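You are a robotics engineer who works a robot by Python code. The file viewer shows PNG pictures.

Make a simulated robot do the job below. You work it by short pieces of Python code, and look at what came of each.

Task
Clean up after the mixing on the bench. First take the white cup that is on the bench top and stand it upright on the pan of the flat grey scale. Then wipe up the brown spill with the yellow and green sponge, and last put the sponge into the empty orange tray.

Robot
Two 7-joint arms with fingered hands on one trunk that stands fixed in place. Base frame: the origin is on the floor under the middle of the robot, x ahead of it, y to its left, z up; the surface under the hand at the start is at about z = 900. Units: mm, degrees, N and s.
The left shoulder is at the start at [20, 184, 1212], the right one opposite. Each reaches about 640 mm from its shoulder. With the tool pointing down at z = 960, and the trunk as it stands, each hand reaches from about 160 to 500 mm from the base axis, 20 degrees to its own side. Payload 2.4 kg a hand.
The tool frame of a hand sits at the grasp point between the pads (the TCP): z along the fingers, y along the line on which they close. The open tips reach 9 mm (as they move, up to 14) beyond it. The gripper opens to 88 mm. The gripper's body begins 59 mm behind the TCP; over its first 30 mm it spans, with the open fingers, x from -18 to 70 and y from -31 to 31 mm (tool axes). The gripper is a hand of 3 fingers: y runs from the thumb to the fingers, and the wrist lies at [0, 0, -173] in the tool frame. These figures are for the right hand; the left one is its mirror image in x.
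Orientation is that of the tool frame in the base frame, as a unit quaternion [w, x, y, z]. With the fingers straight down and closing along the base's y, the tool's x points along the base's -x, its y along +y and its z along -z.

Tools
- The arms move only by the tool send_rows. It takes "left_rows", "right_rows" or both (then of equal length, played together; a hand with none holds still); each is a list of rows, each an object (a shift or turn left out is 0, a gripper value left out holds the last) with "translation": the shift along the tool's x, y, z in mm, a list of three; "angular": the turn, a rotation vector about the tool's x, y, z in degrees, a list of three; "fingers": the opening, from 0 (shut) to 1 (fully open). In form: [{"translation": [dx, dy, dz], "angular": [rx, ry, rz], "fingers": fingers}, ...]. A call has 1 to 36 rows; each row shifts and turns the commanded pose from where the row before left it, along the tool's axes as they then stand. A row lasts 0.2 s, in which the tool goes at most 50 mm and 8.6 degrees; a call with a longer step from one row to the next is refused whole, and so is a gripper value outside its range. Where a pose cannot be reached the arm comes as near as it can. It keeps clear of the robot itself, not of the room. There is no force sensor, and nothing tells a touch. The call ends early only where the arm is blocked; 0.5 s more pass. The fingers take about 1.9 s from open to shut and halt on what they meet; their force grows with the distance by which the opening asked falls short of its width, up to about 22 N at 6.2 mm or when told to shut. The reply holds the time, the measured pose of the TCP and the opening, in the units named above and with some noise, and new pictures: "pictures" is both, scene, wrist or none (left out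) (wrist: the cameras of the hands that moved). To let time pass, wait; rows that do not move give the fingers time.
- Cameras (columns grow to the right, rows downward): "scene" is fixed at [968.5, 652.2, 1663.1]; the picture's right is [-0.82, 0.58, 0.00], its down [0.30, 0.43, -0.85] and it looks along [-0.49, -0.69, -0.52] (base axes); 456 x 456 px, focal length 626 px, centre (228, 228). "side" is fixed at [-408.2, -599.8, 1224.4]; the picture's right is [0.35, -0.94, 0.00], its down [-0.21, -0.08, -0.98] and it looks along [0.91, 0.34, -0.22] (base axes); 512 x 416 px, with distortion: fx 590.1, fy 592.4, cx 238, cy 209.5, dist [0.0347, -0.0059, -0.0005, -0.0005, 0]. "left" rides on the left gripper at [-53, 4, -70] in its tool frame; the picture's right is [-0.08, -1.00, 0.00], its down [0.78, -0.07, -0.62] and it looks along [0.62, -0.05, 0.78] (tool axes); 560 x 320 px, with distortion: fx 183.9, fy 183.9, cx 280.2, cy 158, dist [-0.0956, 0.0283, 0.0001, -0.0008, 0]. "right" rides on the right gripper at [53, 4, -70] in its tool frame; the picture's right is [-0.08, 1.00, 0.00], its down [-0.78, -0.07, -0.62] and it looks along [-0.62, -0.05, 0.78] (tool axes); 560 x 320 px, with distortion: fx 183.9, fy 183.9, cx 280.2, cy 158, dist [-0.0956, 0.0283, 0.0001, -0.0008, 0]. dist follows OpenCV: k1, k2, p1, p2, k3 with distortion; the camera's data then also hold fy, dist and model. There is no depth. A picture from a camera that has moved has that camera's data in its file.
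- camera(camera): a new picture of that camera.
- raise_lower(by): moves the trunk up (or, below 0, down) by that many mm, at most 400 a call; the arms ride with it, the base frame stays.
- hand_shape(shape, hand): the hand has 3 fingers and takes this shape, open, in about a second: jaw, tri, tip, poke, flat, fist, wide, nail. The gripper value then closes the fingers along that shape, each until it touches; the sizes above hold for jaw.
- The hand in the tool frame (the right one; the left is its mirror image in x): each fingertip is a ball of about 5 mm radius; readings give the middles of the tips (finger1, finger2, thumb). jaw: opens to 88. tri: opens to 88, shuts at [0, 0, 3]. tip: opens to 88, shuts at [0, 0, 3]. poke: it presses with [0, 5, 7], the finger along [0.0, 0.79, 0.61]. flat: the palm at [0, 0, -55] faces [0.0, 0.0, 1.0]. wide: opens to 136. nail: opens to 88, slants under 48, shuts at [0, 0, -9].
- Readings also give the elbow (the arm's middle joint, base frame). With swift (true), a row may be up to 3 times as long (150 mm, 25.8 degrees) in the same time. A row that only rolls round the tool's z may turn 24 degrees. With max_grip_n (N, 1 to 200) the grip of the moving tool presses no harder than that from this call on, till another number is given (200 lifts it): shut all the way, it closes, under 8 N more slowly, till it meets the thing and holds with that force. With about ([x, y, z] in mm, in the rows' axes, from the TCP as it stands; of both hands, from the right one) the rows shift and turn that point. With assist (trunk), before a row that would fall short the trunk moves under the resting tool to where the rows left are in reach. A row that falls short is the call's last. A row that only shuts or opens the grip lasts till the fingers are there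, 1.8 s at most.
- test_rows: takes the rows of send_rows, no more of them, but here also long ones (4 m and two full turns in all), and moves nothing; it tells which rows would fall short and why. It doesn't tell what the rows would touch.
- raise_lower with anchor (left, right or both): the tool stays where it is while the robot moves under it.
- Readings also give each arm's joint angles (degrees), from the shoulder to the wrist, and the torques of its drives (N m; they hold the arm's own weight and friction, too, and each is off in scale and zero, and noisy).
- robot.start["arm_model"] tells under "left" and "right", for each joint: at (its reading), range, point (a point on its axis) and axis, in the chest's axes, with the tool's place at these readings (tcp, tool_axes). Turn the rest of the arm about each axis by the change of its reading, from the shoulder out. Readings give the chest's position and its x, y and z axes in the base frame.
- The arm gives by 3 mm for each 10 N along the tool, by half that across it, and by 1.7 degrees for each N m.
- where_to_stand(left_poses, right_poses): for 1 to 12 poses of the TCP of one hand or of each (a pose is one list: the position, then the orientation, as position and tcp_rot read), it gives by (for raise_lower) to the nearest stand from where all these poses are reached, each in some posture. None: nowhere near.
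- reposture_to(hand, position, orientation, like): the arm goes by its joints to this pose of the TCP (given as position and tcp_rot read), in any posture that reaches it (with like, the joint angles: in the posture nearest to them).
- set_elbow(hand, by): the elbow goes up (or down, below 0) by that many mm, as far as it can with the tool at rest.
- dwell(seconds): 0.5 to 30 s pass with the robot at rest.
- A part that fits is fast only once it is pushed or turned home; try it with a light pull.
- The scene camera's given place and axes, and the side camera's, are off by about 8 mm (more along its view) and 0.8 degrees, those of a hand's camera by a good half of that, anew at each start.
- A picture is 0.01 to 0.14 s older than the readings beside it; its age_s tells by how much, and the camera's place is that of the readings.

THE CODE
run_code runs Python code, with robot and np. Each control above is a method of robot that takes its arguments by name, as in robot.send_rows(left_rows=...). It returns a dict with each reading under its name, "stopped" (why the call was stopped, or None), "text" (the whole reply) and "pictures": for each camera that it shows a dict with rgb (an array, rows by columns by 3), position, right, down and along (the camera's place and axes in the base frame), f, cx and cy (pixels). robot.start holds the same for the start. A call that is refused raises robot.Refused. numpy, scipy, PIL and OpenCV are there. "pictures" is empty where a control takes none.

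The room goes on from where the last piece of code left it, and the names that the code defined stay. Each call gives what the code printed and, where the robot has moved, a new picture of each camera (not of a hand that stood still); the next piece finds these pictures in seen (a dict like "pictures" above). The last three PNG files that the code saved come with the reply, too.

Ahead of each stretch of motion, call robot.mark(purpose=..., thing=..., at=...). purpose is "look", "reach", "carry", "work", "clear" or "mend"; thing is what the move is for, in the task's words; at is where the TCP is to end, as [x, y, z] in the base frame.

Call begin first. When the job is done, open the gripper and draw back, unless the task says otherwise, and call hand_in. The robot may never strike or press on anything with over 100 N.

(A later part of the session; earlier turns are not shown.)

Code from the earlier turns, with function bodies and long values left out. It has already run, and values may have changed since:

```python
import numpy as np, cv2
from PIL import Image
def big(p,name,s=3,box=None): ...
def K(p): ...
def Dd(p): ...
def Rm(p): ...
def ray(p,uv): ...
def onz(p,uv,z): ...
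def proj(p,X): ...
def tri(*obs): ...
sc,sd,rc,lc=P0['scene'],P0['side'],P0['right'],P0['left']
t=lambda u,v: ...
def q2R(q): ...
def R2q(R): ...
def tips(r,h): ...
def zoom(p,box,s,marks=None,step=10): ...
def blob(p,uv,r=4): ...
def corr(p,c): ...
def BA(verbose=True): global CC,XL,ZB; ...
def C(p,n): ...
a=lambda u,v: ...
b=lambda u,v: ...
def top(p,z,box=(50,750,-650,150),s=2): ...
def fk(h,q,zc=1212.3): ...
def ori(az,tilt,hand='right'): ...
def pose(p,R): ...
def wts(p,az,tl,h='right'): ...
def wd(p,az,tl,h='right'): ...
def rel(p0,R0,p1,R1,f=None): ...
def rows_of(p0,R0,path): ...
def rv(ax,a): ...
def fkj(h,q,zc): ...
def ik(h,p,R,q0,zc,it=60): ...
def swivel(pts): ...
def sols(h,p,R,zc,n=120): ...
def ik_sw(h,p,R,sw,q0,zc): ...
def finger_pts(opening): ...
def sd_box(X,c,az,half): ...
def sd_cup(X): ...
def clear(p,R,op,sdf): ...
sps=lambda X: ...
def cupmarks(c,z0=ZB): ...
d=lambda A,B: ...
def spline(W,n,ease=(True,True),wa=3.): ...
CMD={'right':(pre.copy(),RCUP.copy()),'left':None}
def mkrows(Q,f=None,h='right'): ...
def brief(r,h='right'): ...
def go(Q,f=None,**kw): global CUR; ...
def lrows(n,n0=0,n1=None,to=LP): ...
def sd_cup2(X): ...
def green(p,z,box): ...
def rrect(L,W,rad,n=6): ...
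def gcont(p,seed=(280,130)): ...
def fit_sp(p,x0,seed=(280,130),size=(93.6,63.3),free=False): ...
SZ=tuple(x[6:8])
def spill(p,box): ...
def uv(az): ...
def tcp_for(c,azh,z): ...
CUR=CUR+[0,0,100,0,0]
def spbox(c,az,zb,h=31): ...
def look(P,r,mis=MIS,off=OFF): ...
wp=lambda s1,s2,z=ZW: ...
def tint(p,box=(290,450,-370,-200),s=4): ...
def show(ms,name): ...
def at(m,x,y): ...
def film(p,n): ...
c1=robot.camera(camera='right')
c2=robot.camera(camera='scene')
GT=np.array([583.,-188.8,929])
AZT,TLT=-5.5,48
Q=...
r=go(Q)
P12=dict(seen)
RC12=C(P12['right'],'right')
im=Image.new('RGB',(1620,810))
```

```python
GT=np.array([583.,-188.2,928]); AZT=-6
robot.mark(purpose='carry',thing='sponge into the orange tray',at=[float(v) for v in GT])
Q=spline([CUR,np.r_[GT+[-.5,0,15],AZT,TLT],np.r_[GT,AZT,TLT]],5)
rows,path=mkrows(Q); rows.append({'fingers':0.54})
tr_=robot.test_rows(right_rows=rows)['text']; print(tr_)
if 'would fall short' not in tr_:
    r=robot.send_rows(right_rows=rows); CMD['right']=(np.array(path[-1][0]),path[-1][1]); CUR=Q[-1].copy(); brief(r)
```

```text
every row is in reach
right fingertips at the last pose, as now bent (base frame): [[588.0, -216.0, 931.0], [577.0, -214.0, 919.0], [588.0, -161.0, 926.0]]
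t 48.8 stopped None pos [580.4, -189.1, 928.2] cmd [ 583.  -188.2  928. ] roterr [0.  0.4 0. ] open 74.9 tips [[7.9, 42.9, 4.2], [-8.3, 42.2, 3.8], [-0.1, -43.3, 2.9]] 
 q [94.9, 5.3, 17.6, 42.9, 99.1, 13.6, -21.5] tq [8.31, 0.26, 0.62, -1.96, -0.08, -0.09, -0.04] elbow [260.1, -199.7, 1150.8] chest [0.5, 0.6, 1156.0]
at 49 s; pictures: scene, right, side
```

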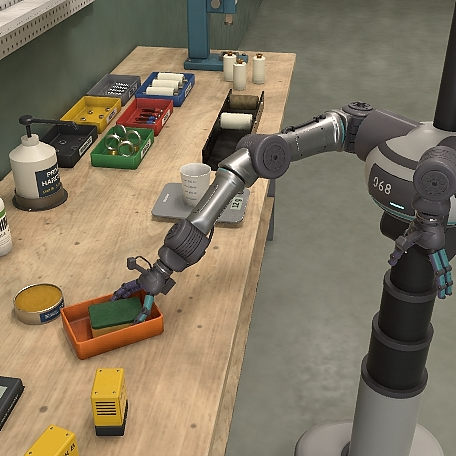

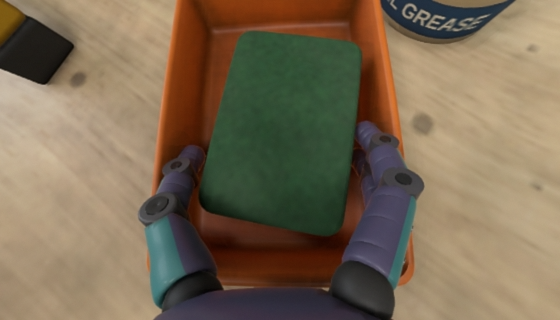

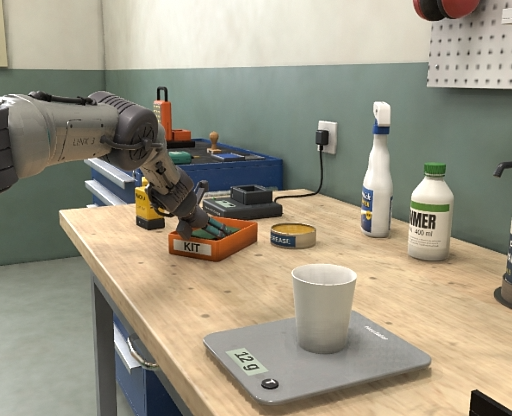

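```python
END=np.array([455.,-170,1060])
robot.mark(purpose='clear',thing='sponge in the orange tray',at=[float(v) for v in END])
Q=spline([CUR,np.r_[GT+[-2,.3,32],AZT,TLT],np.r_[GT+[-35,4,80],AZT,TLT],np.r_[END,AZT,TLT]],10)
f=[.54 if q[2]<965 else 1. for q in Q]; print(Q[:,:3],f)
r=go(Q,f=f)
```

```text
[[ 582.8 -188.2  937.1]
 [ 581.4 -188.   956.6]
 [ 572.5 -187.   980.7]
 [ 555.7 -185.1 1000.5]
 [ 536.6 -182.7 1018. ]
 [ 515.7 -179.7 1033.3]
 [ 493.3 -176.3 1046. ]
 [ 474.  -173.1 1054.2]
 [ 461.  -171.  1058.4]
 [ 455.  -170.  1060. ]] [0.54, 0.54, 1.0, 1.0, 1.0, 1.0, 1.0, 1.0, 1.0, 1.0]
t 51.2 stopped None pos [453.9, -171.2, 1058.2] cmd [ 455. -170. 1060.] roterr [0.  0.4 0. ] open 135.8 tips [[7.3, 73.4, -13.1], [-8.0, 73.0, -13.6], [-0.4, -73.5, -13.4]] 
 q [142.7, 12.1, 16.1, 110.0, 54.4, 26.6, 31.6] tq [5.39, -0.76, 1.06, -1.7, -0.04, 0.1, -0.04] elbow [181.5, -228.6, 1330.3] chest [0.4, 0.5, 1156.4]
at 51 s; pictures: scene, right, side
```

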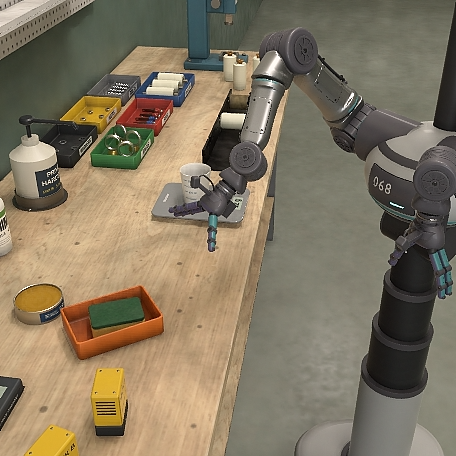

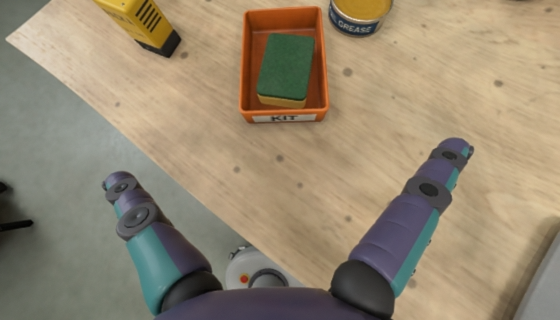

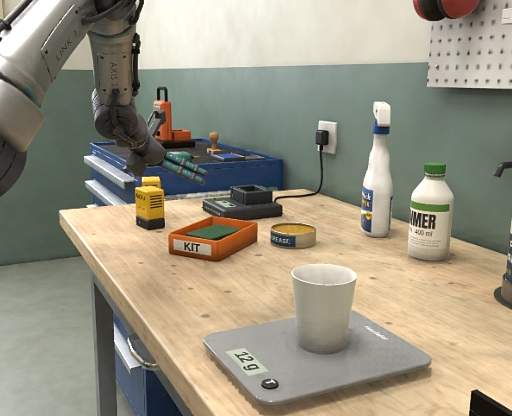

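```python
P13=dict(seen)
big(P13['scene'],'a.png',3); big(P13['right'],'b.png',3)
im=Image.new('RGB',(968,456)); im.paste(Image.fromarray(d(P13['scene'],sc)),(0,0)); im.paste(Image.fromarray(d(P13['side'],sd)),(456,0)); im.resize((1936,912)).save('c.png')
print(fit_sp(C(P13['right'],'right'),[598,-190,933,-15,0,0],seed=tuple(int(v) for v in proj(C(P13['right'],'right'),[598,-190,933])[0]),size=SZ))
```

```text
(array([ 601.8, -197.4,  927.6,  -19.2,   -0.6,   -0.7]), 0.15462003296307036)
at 51 s; pictures: a.png, b.png, c.png
```

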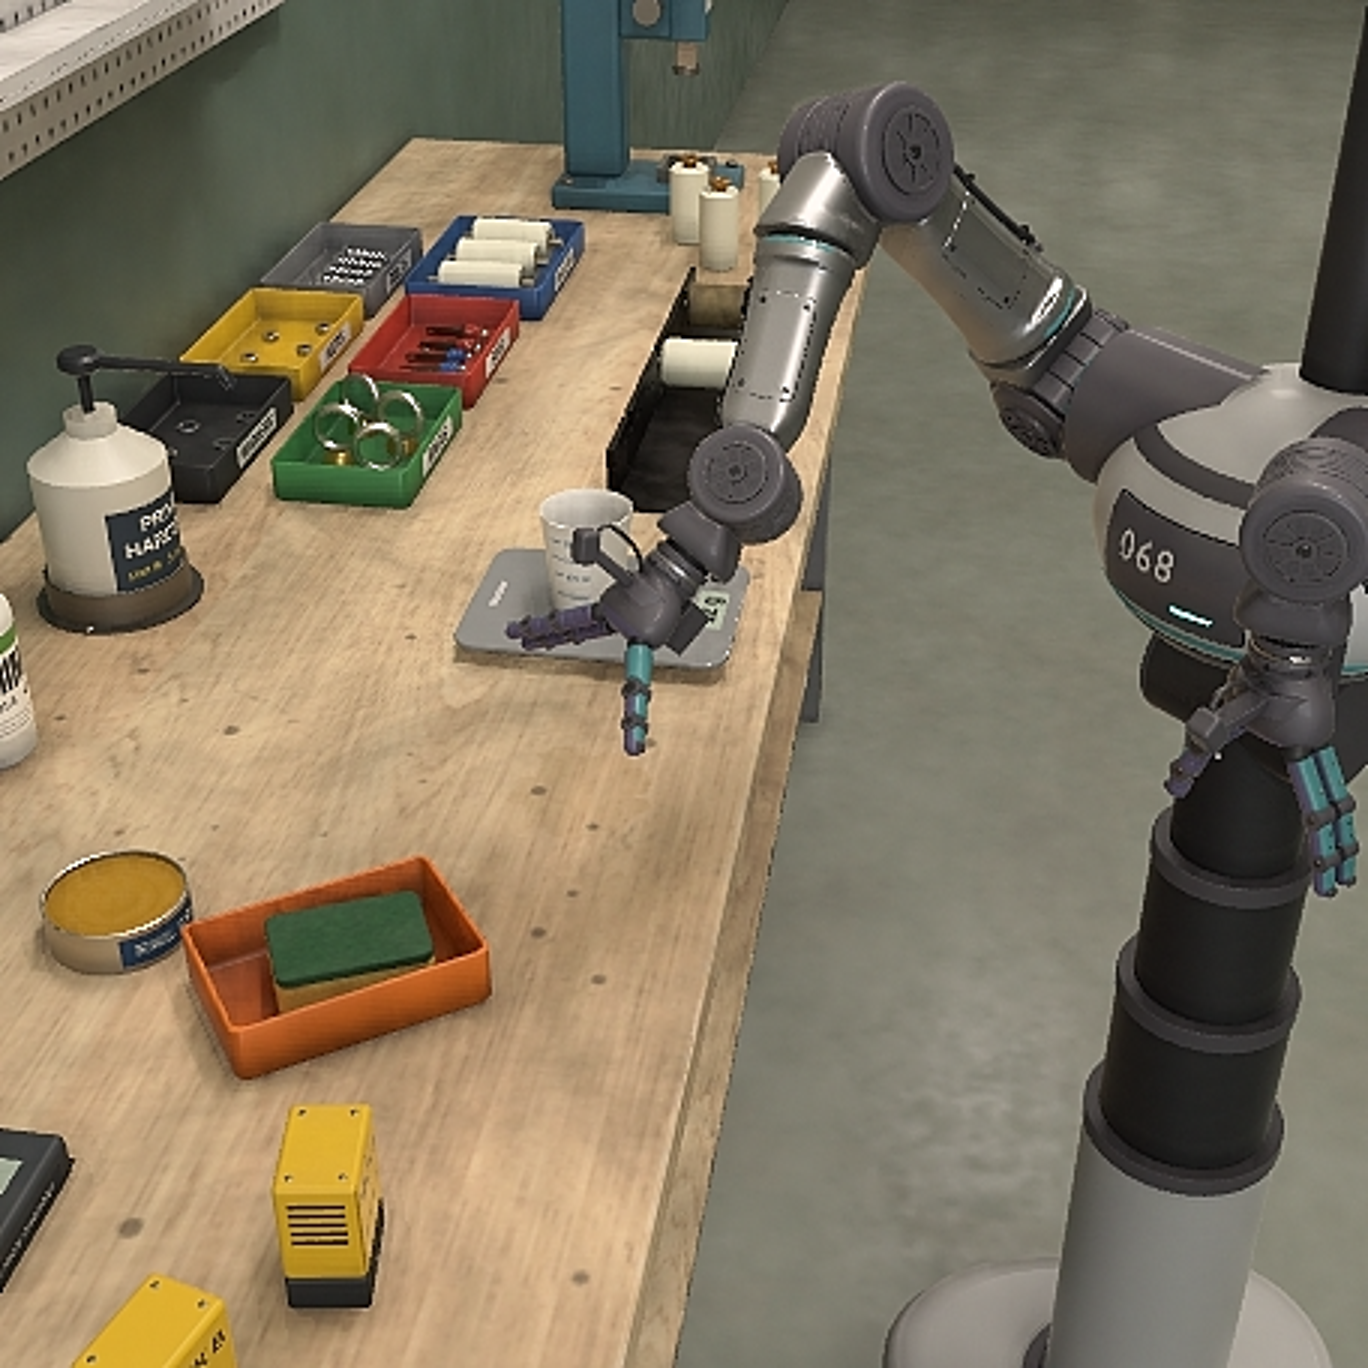

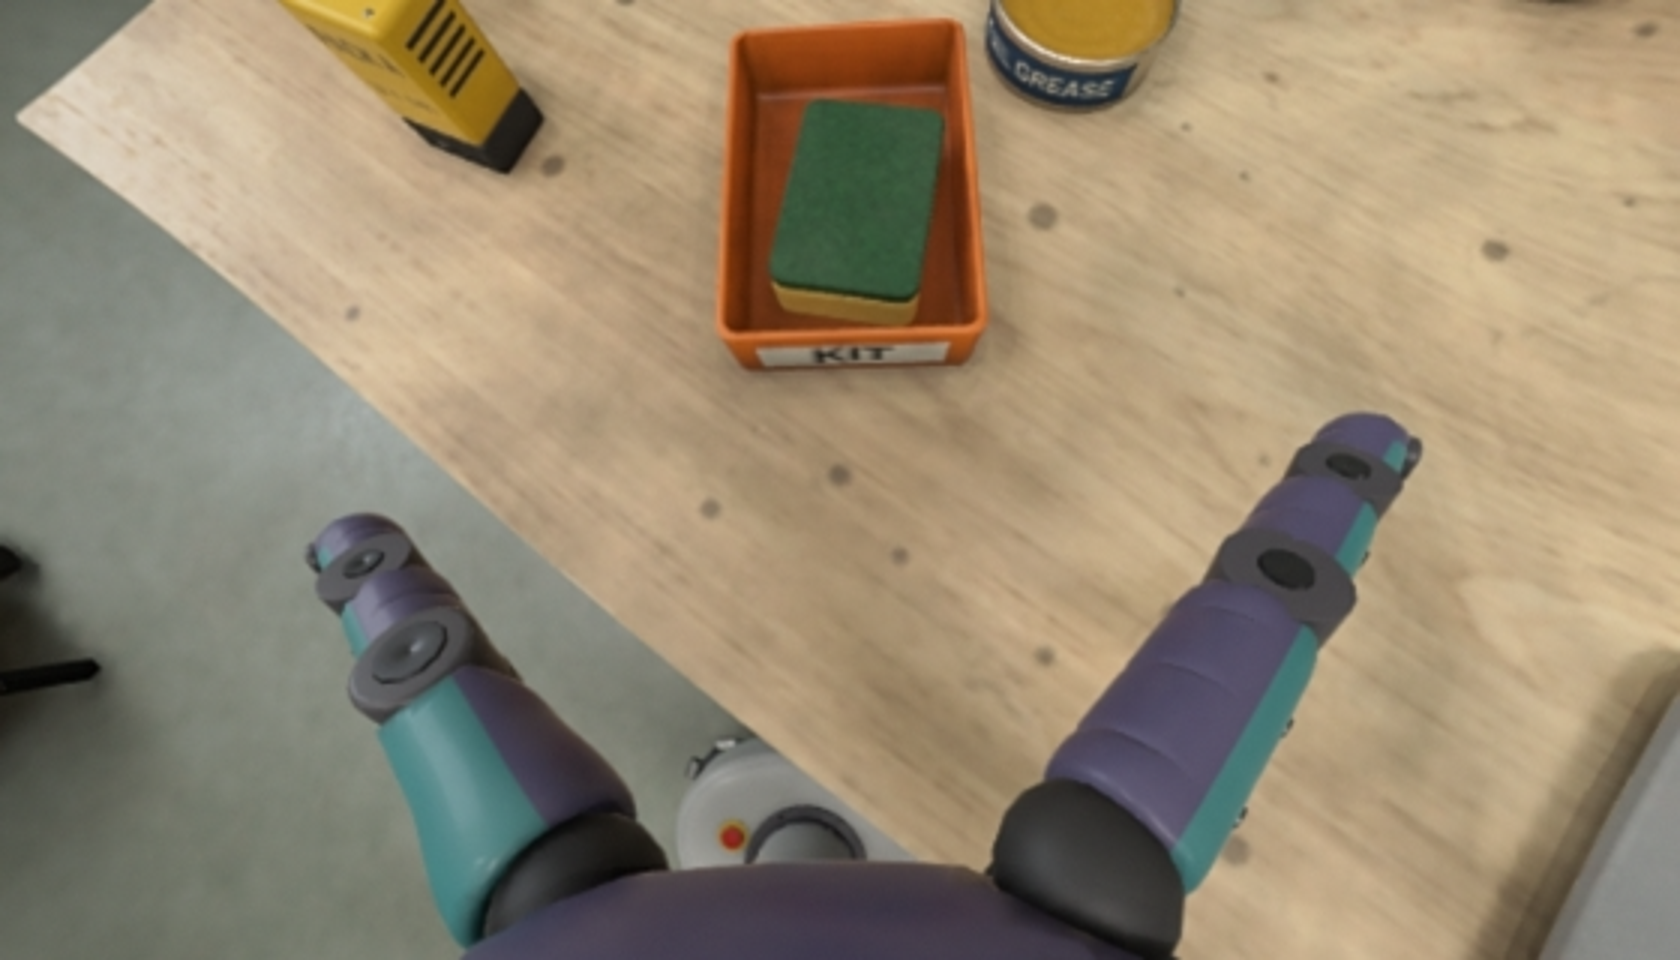

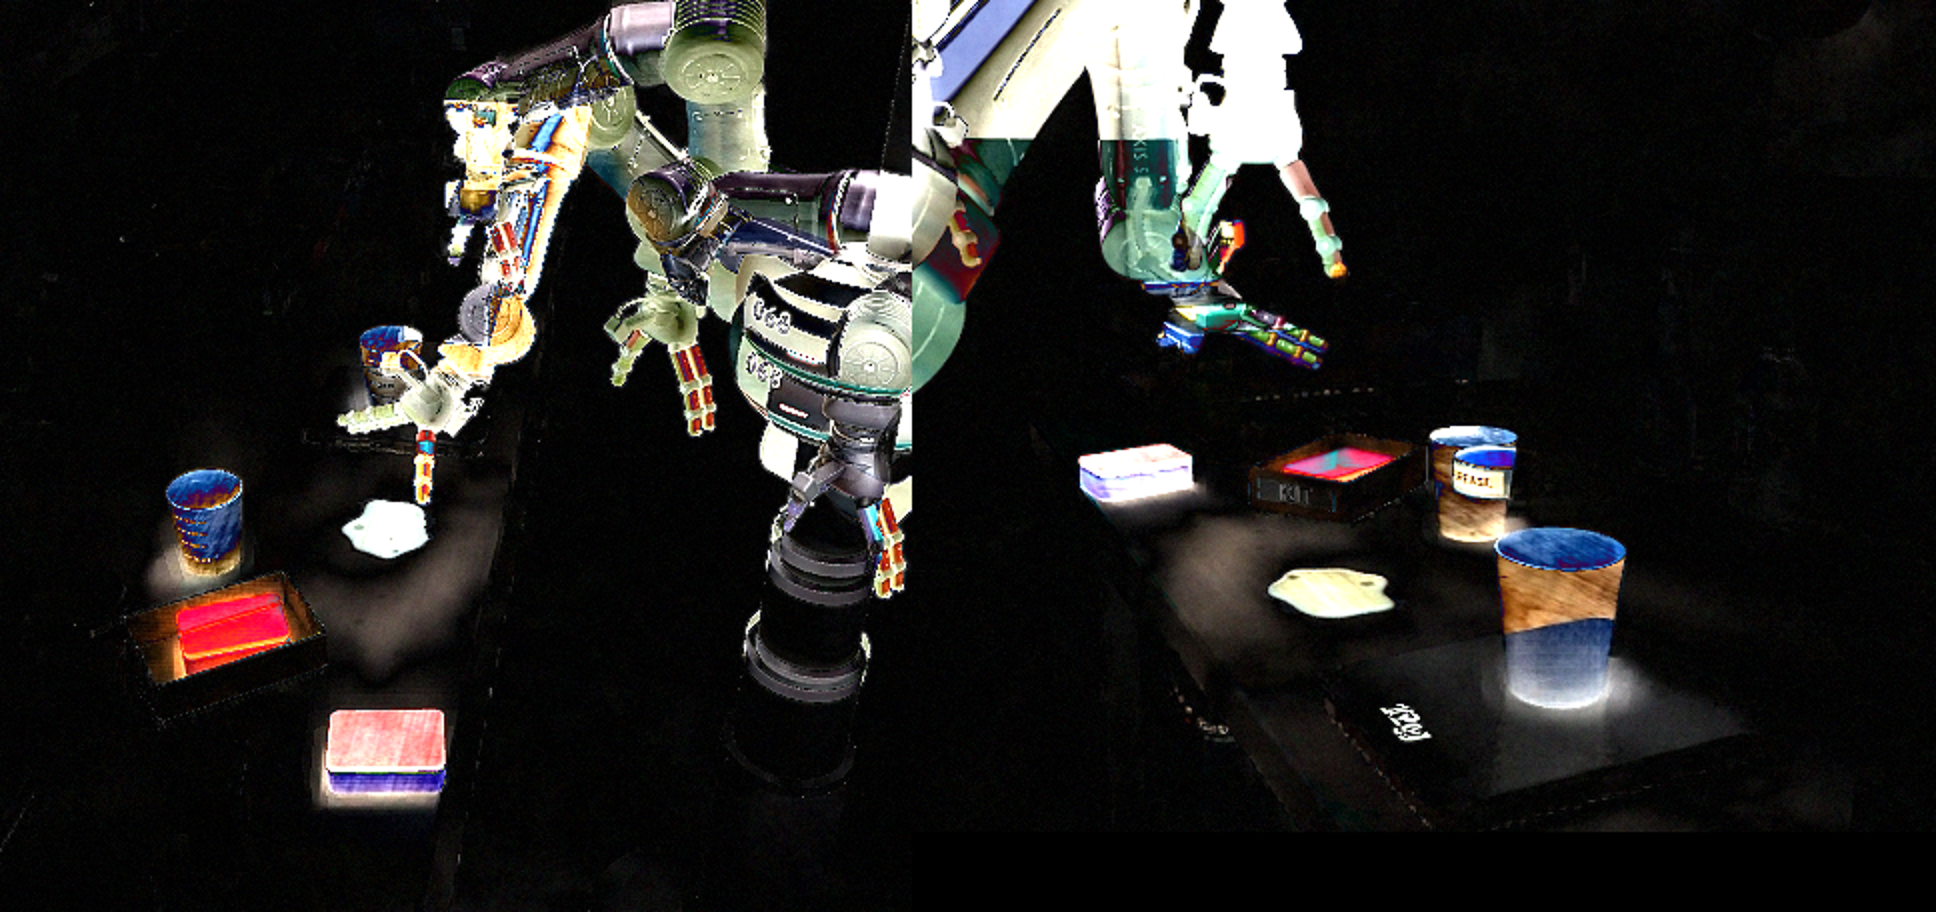

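Request:
hand_in()

```text
Handed in.
```

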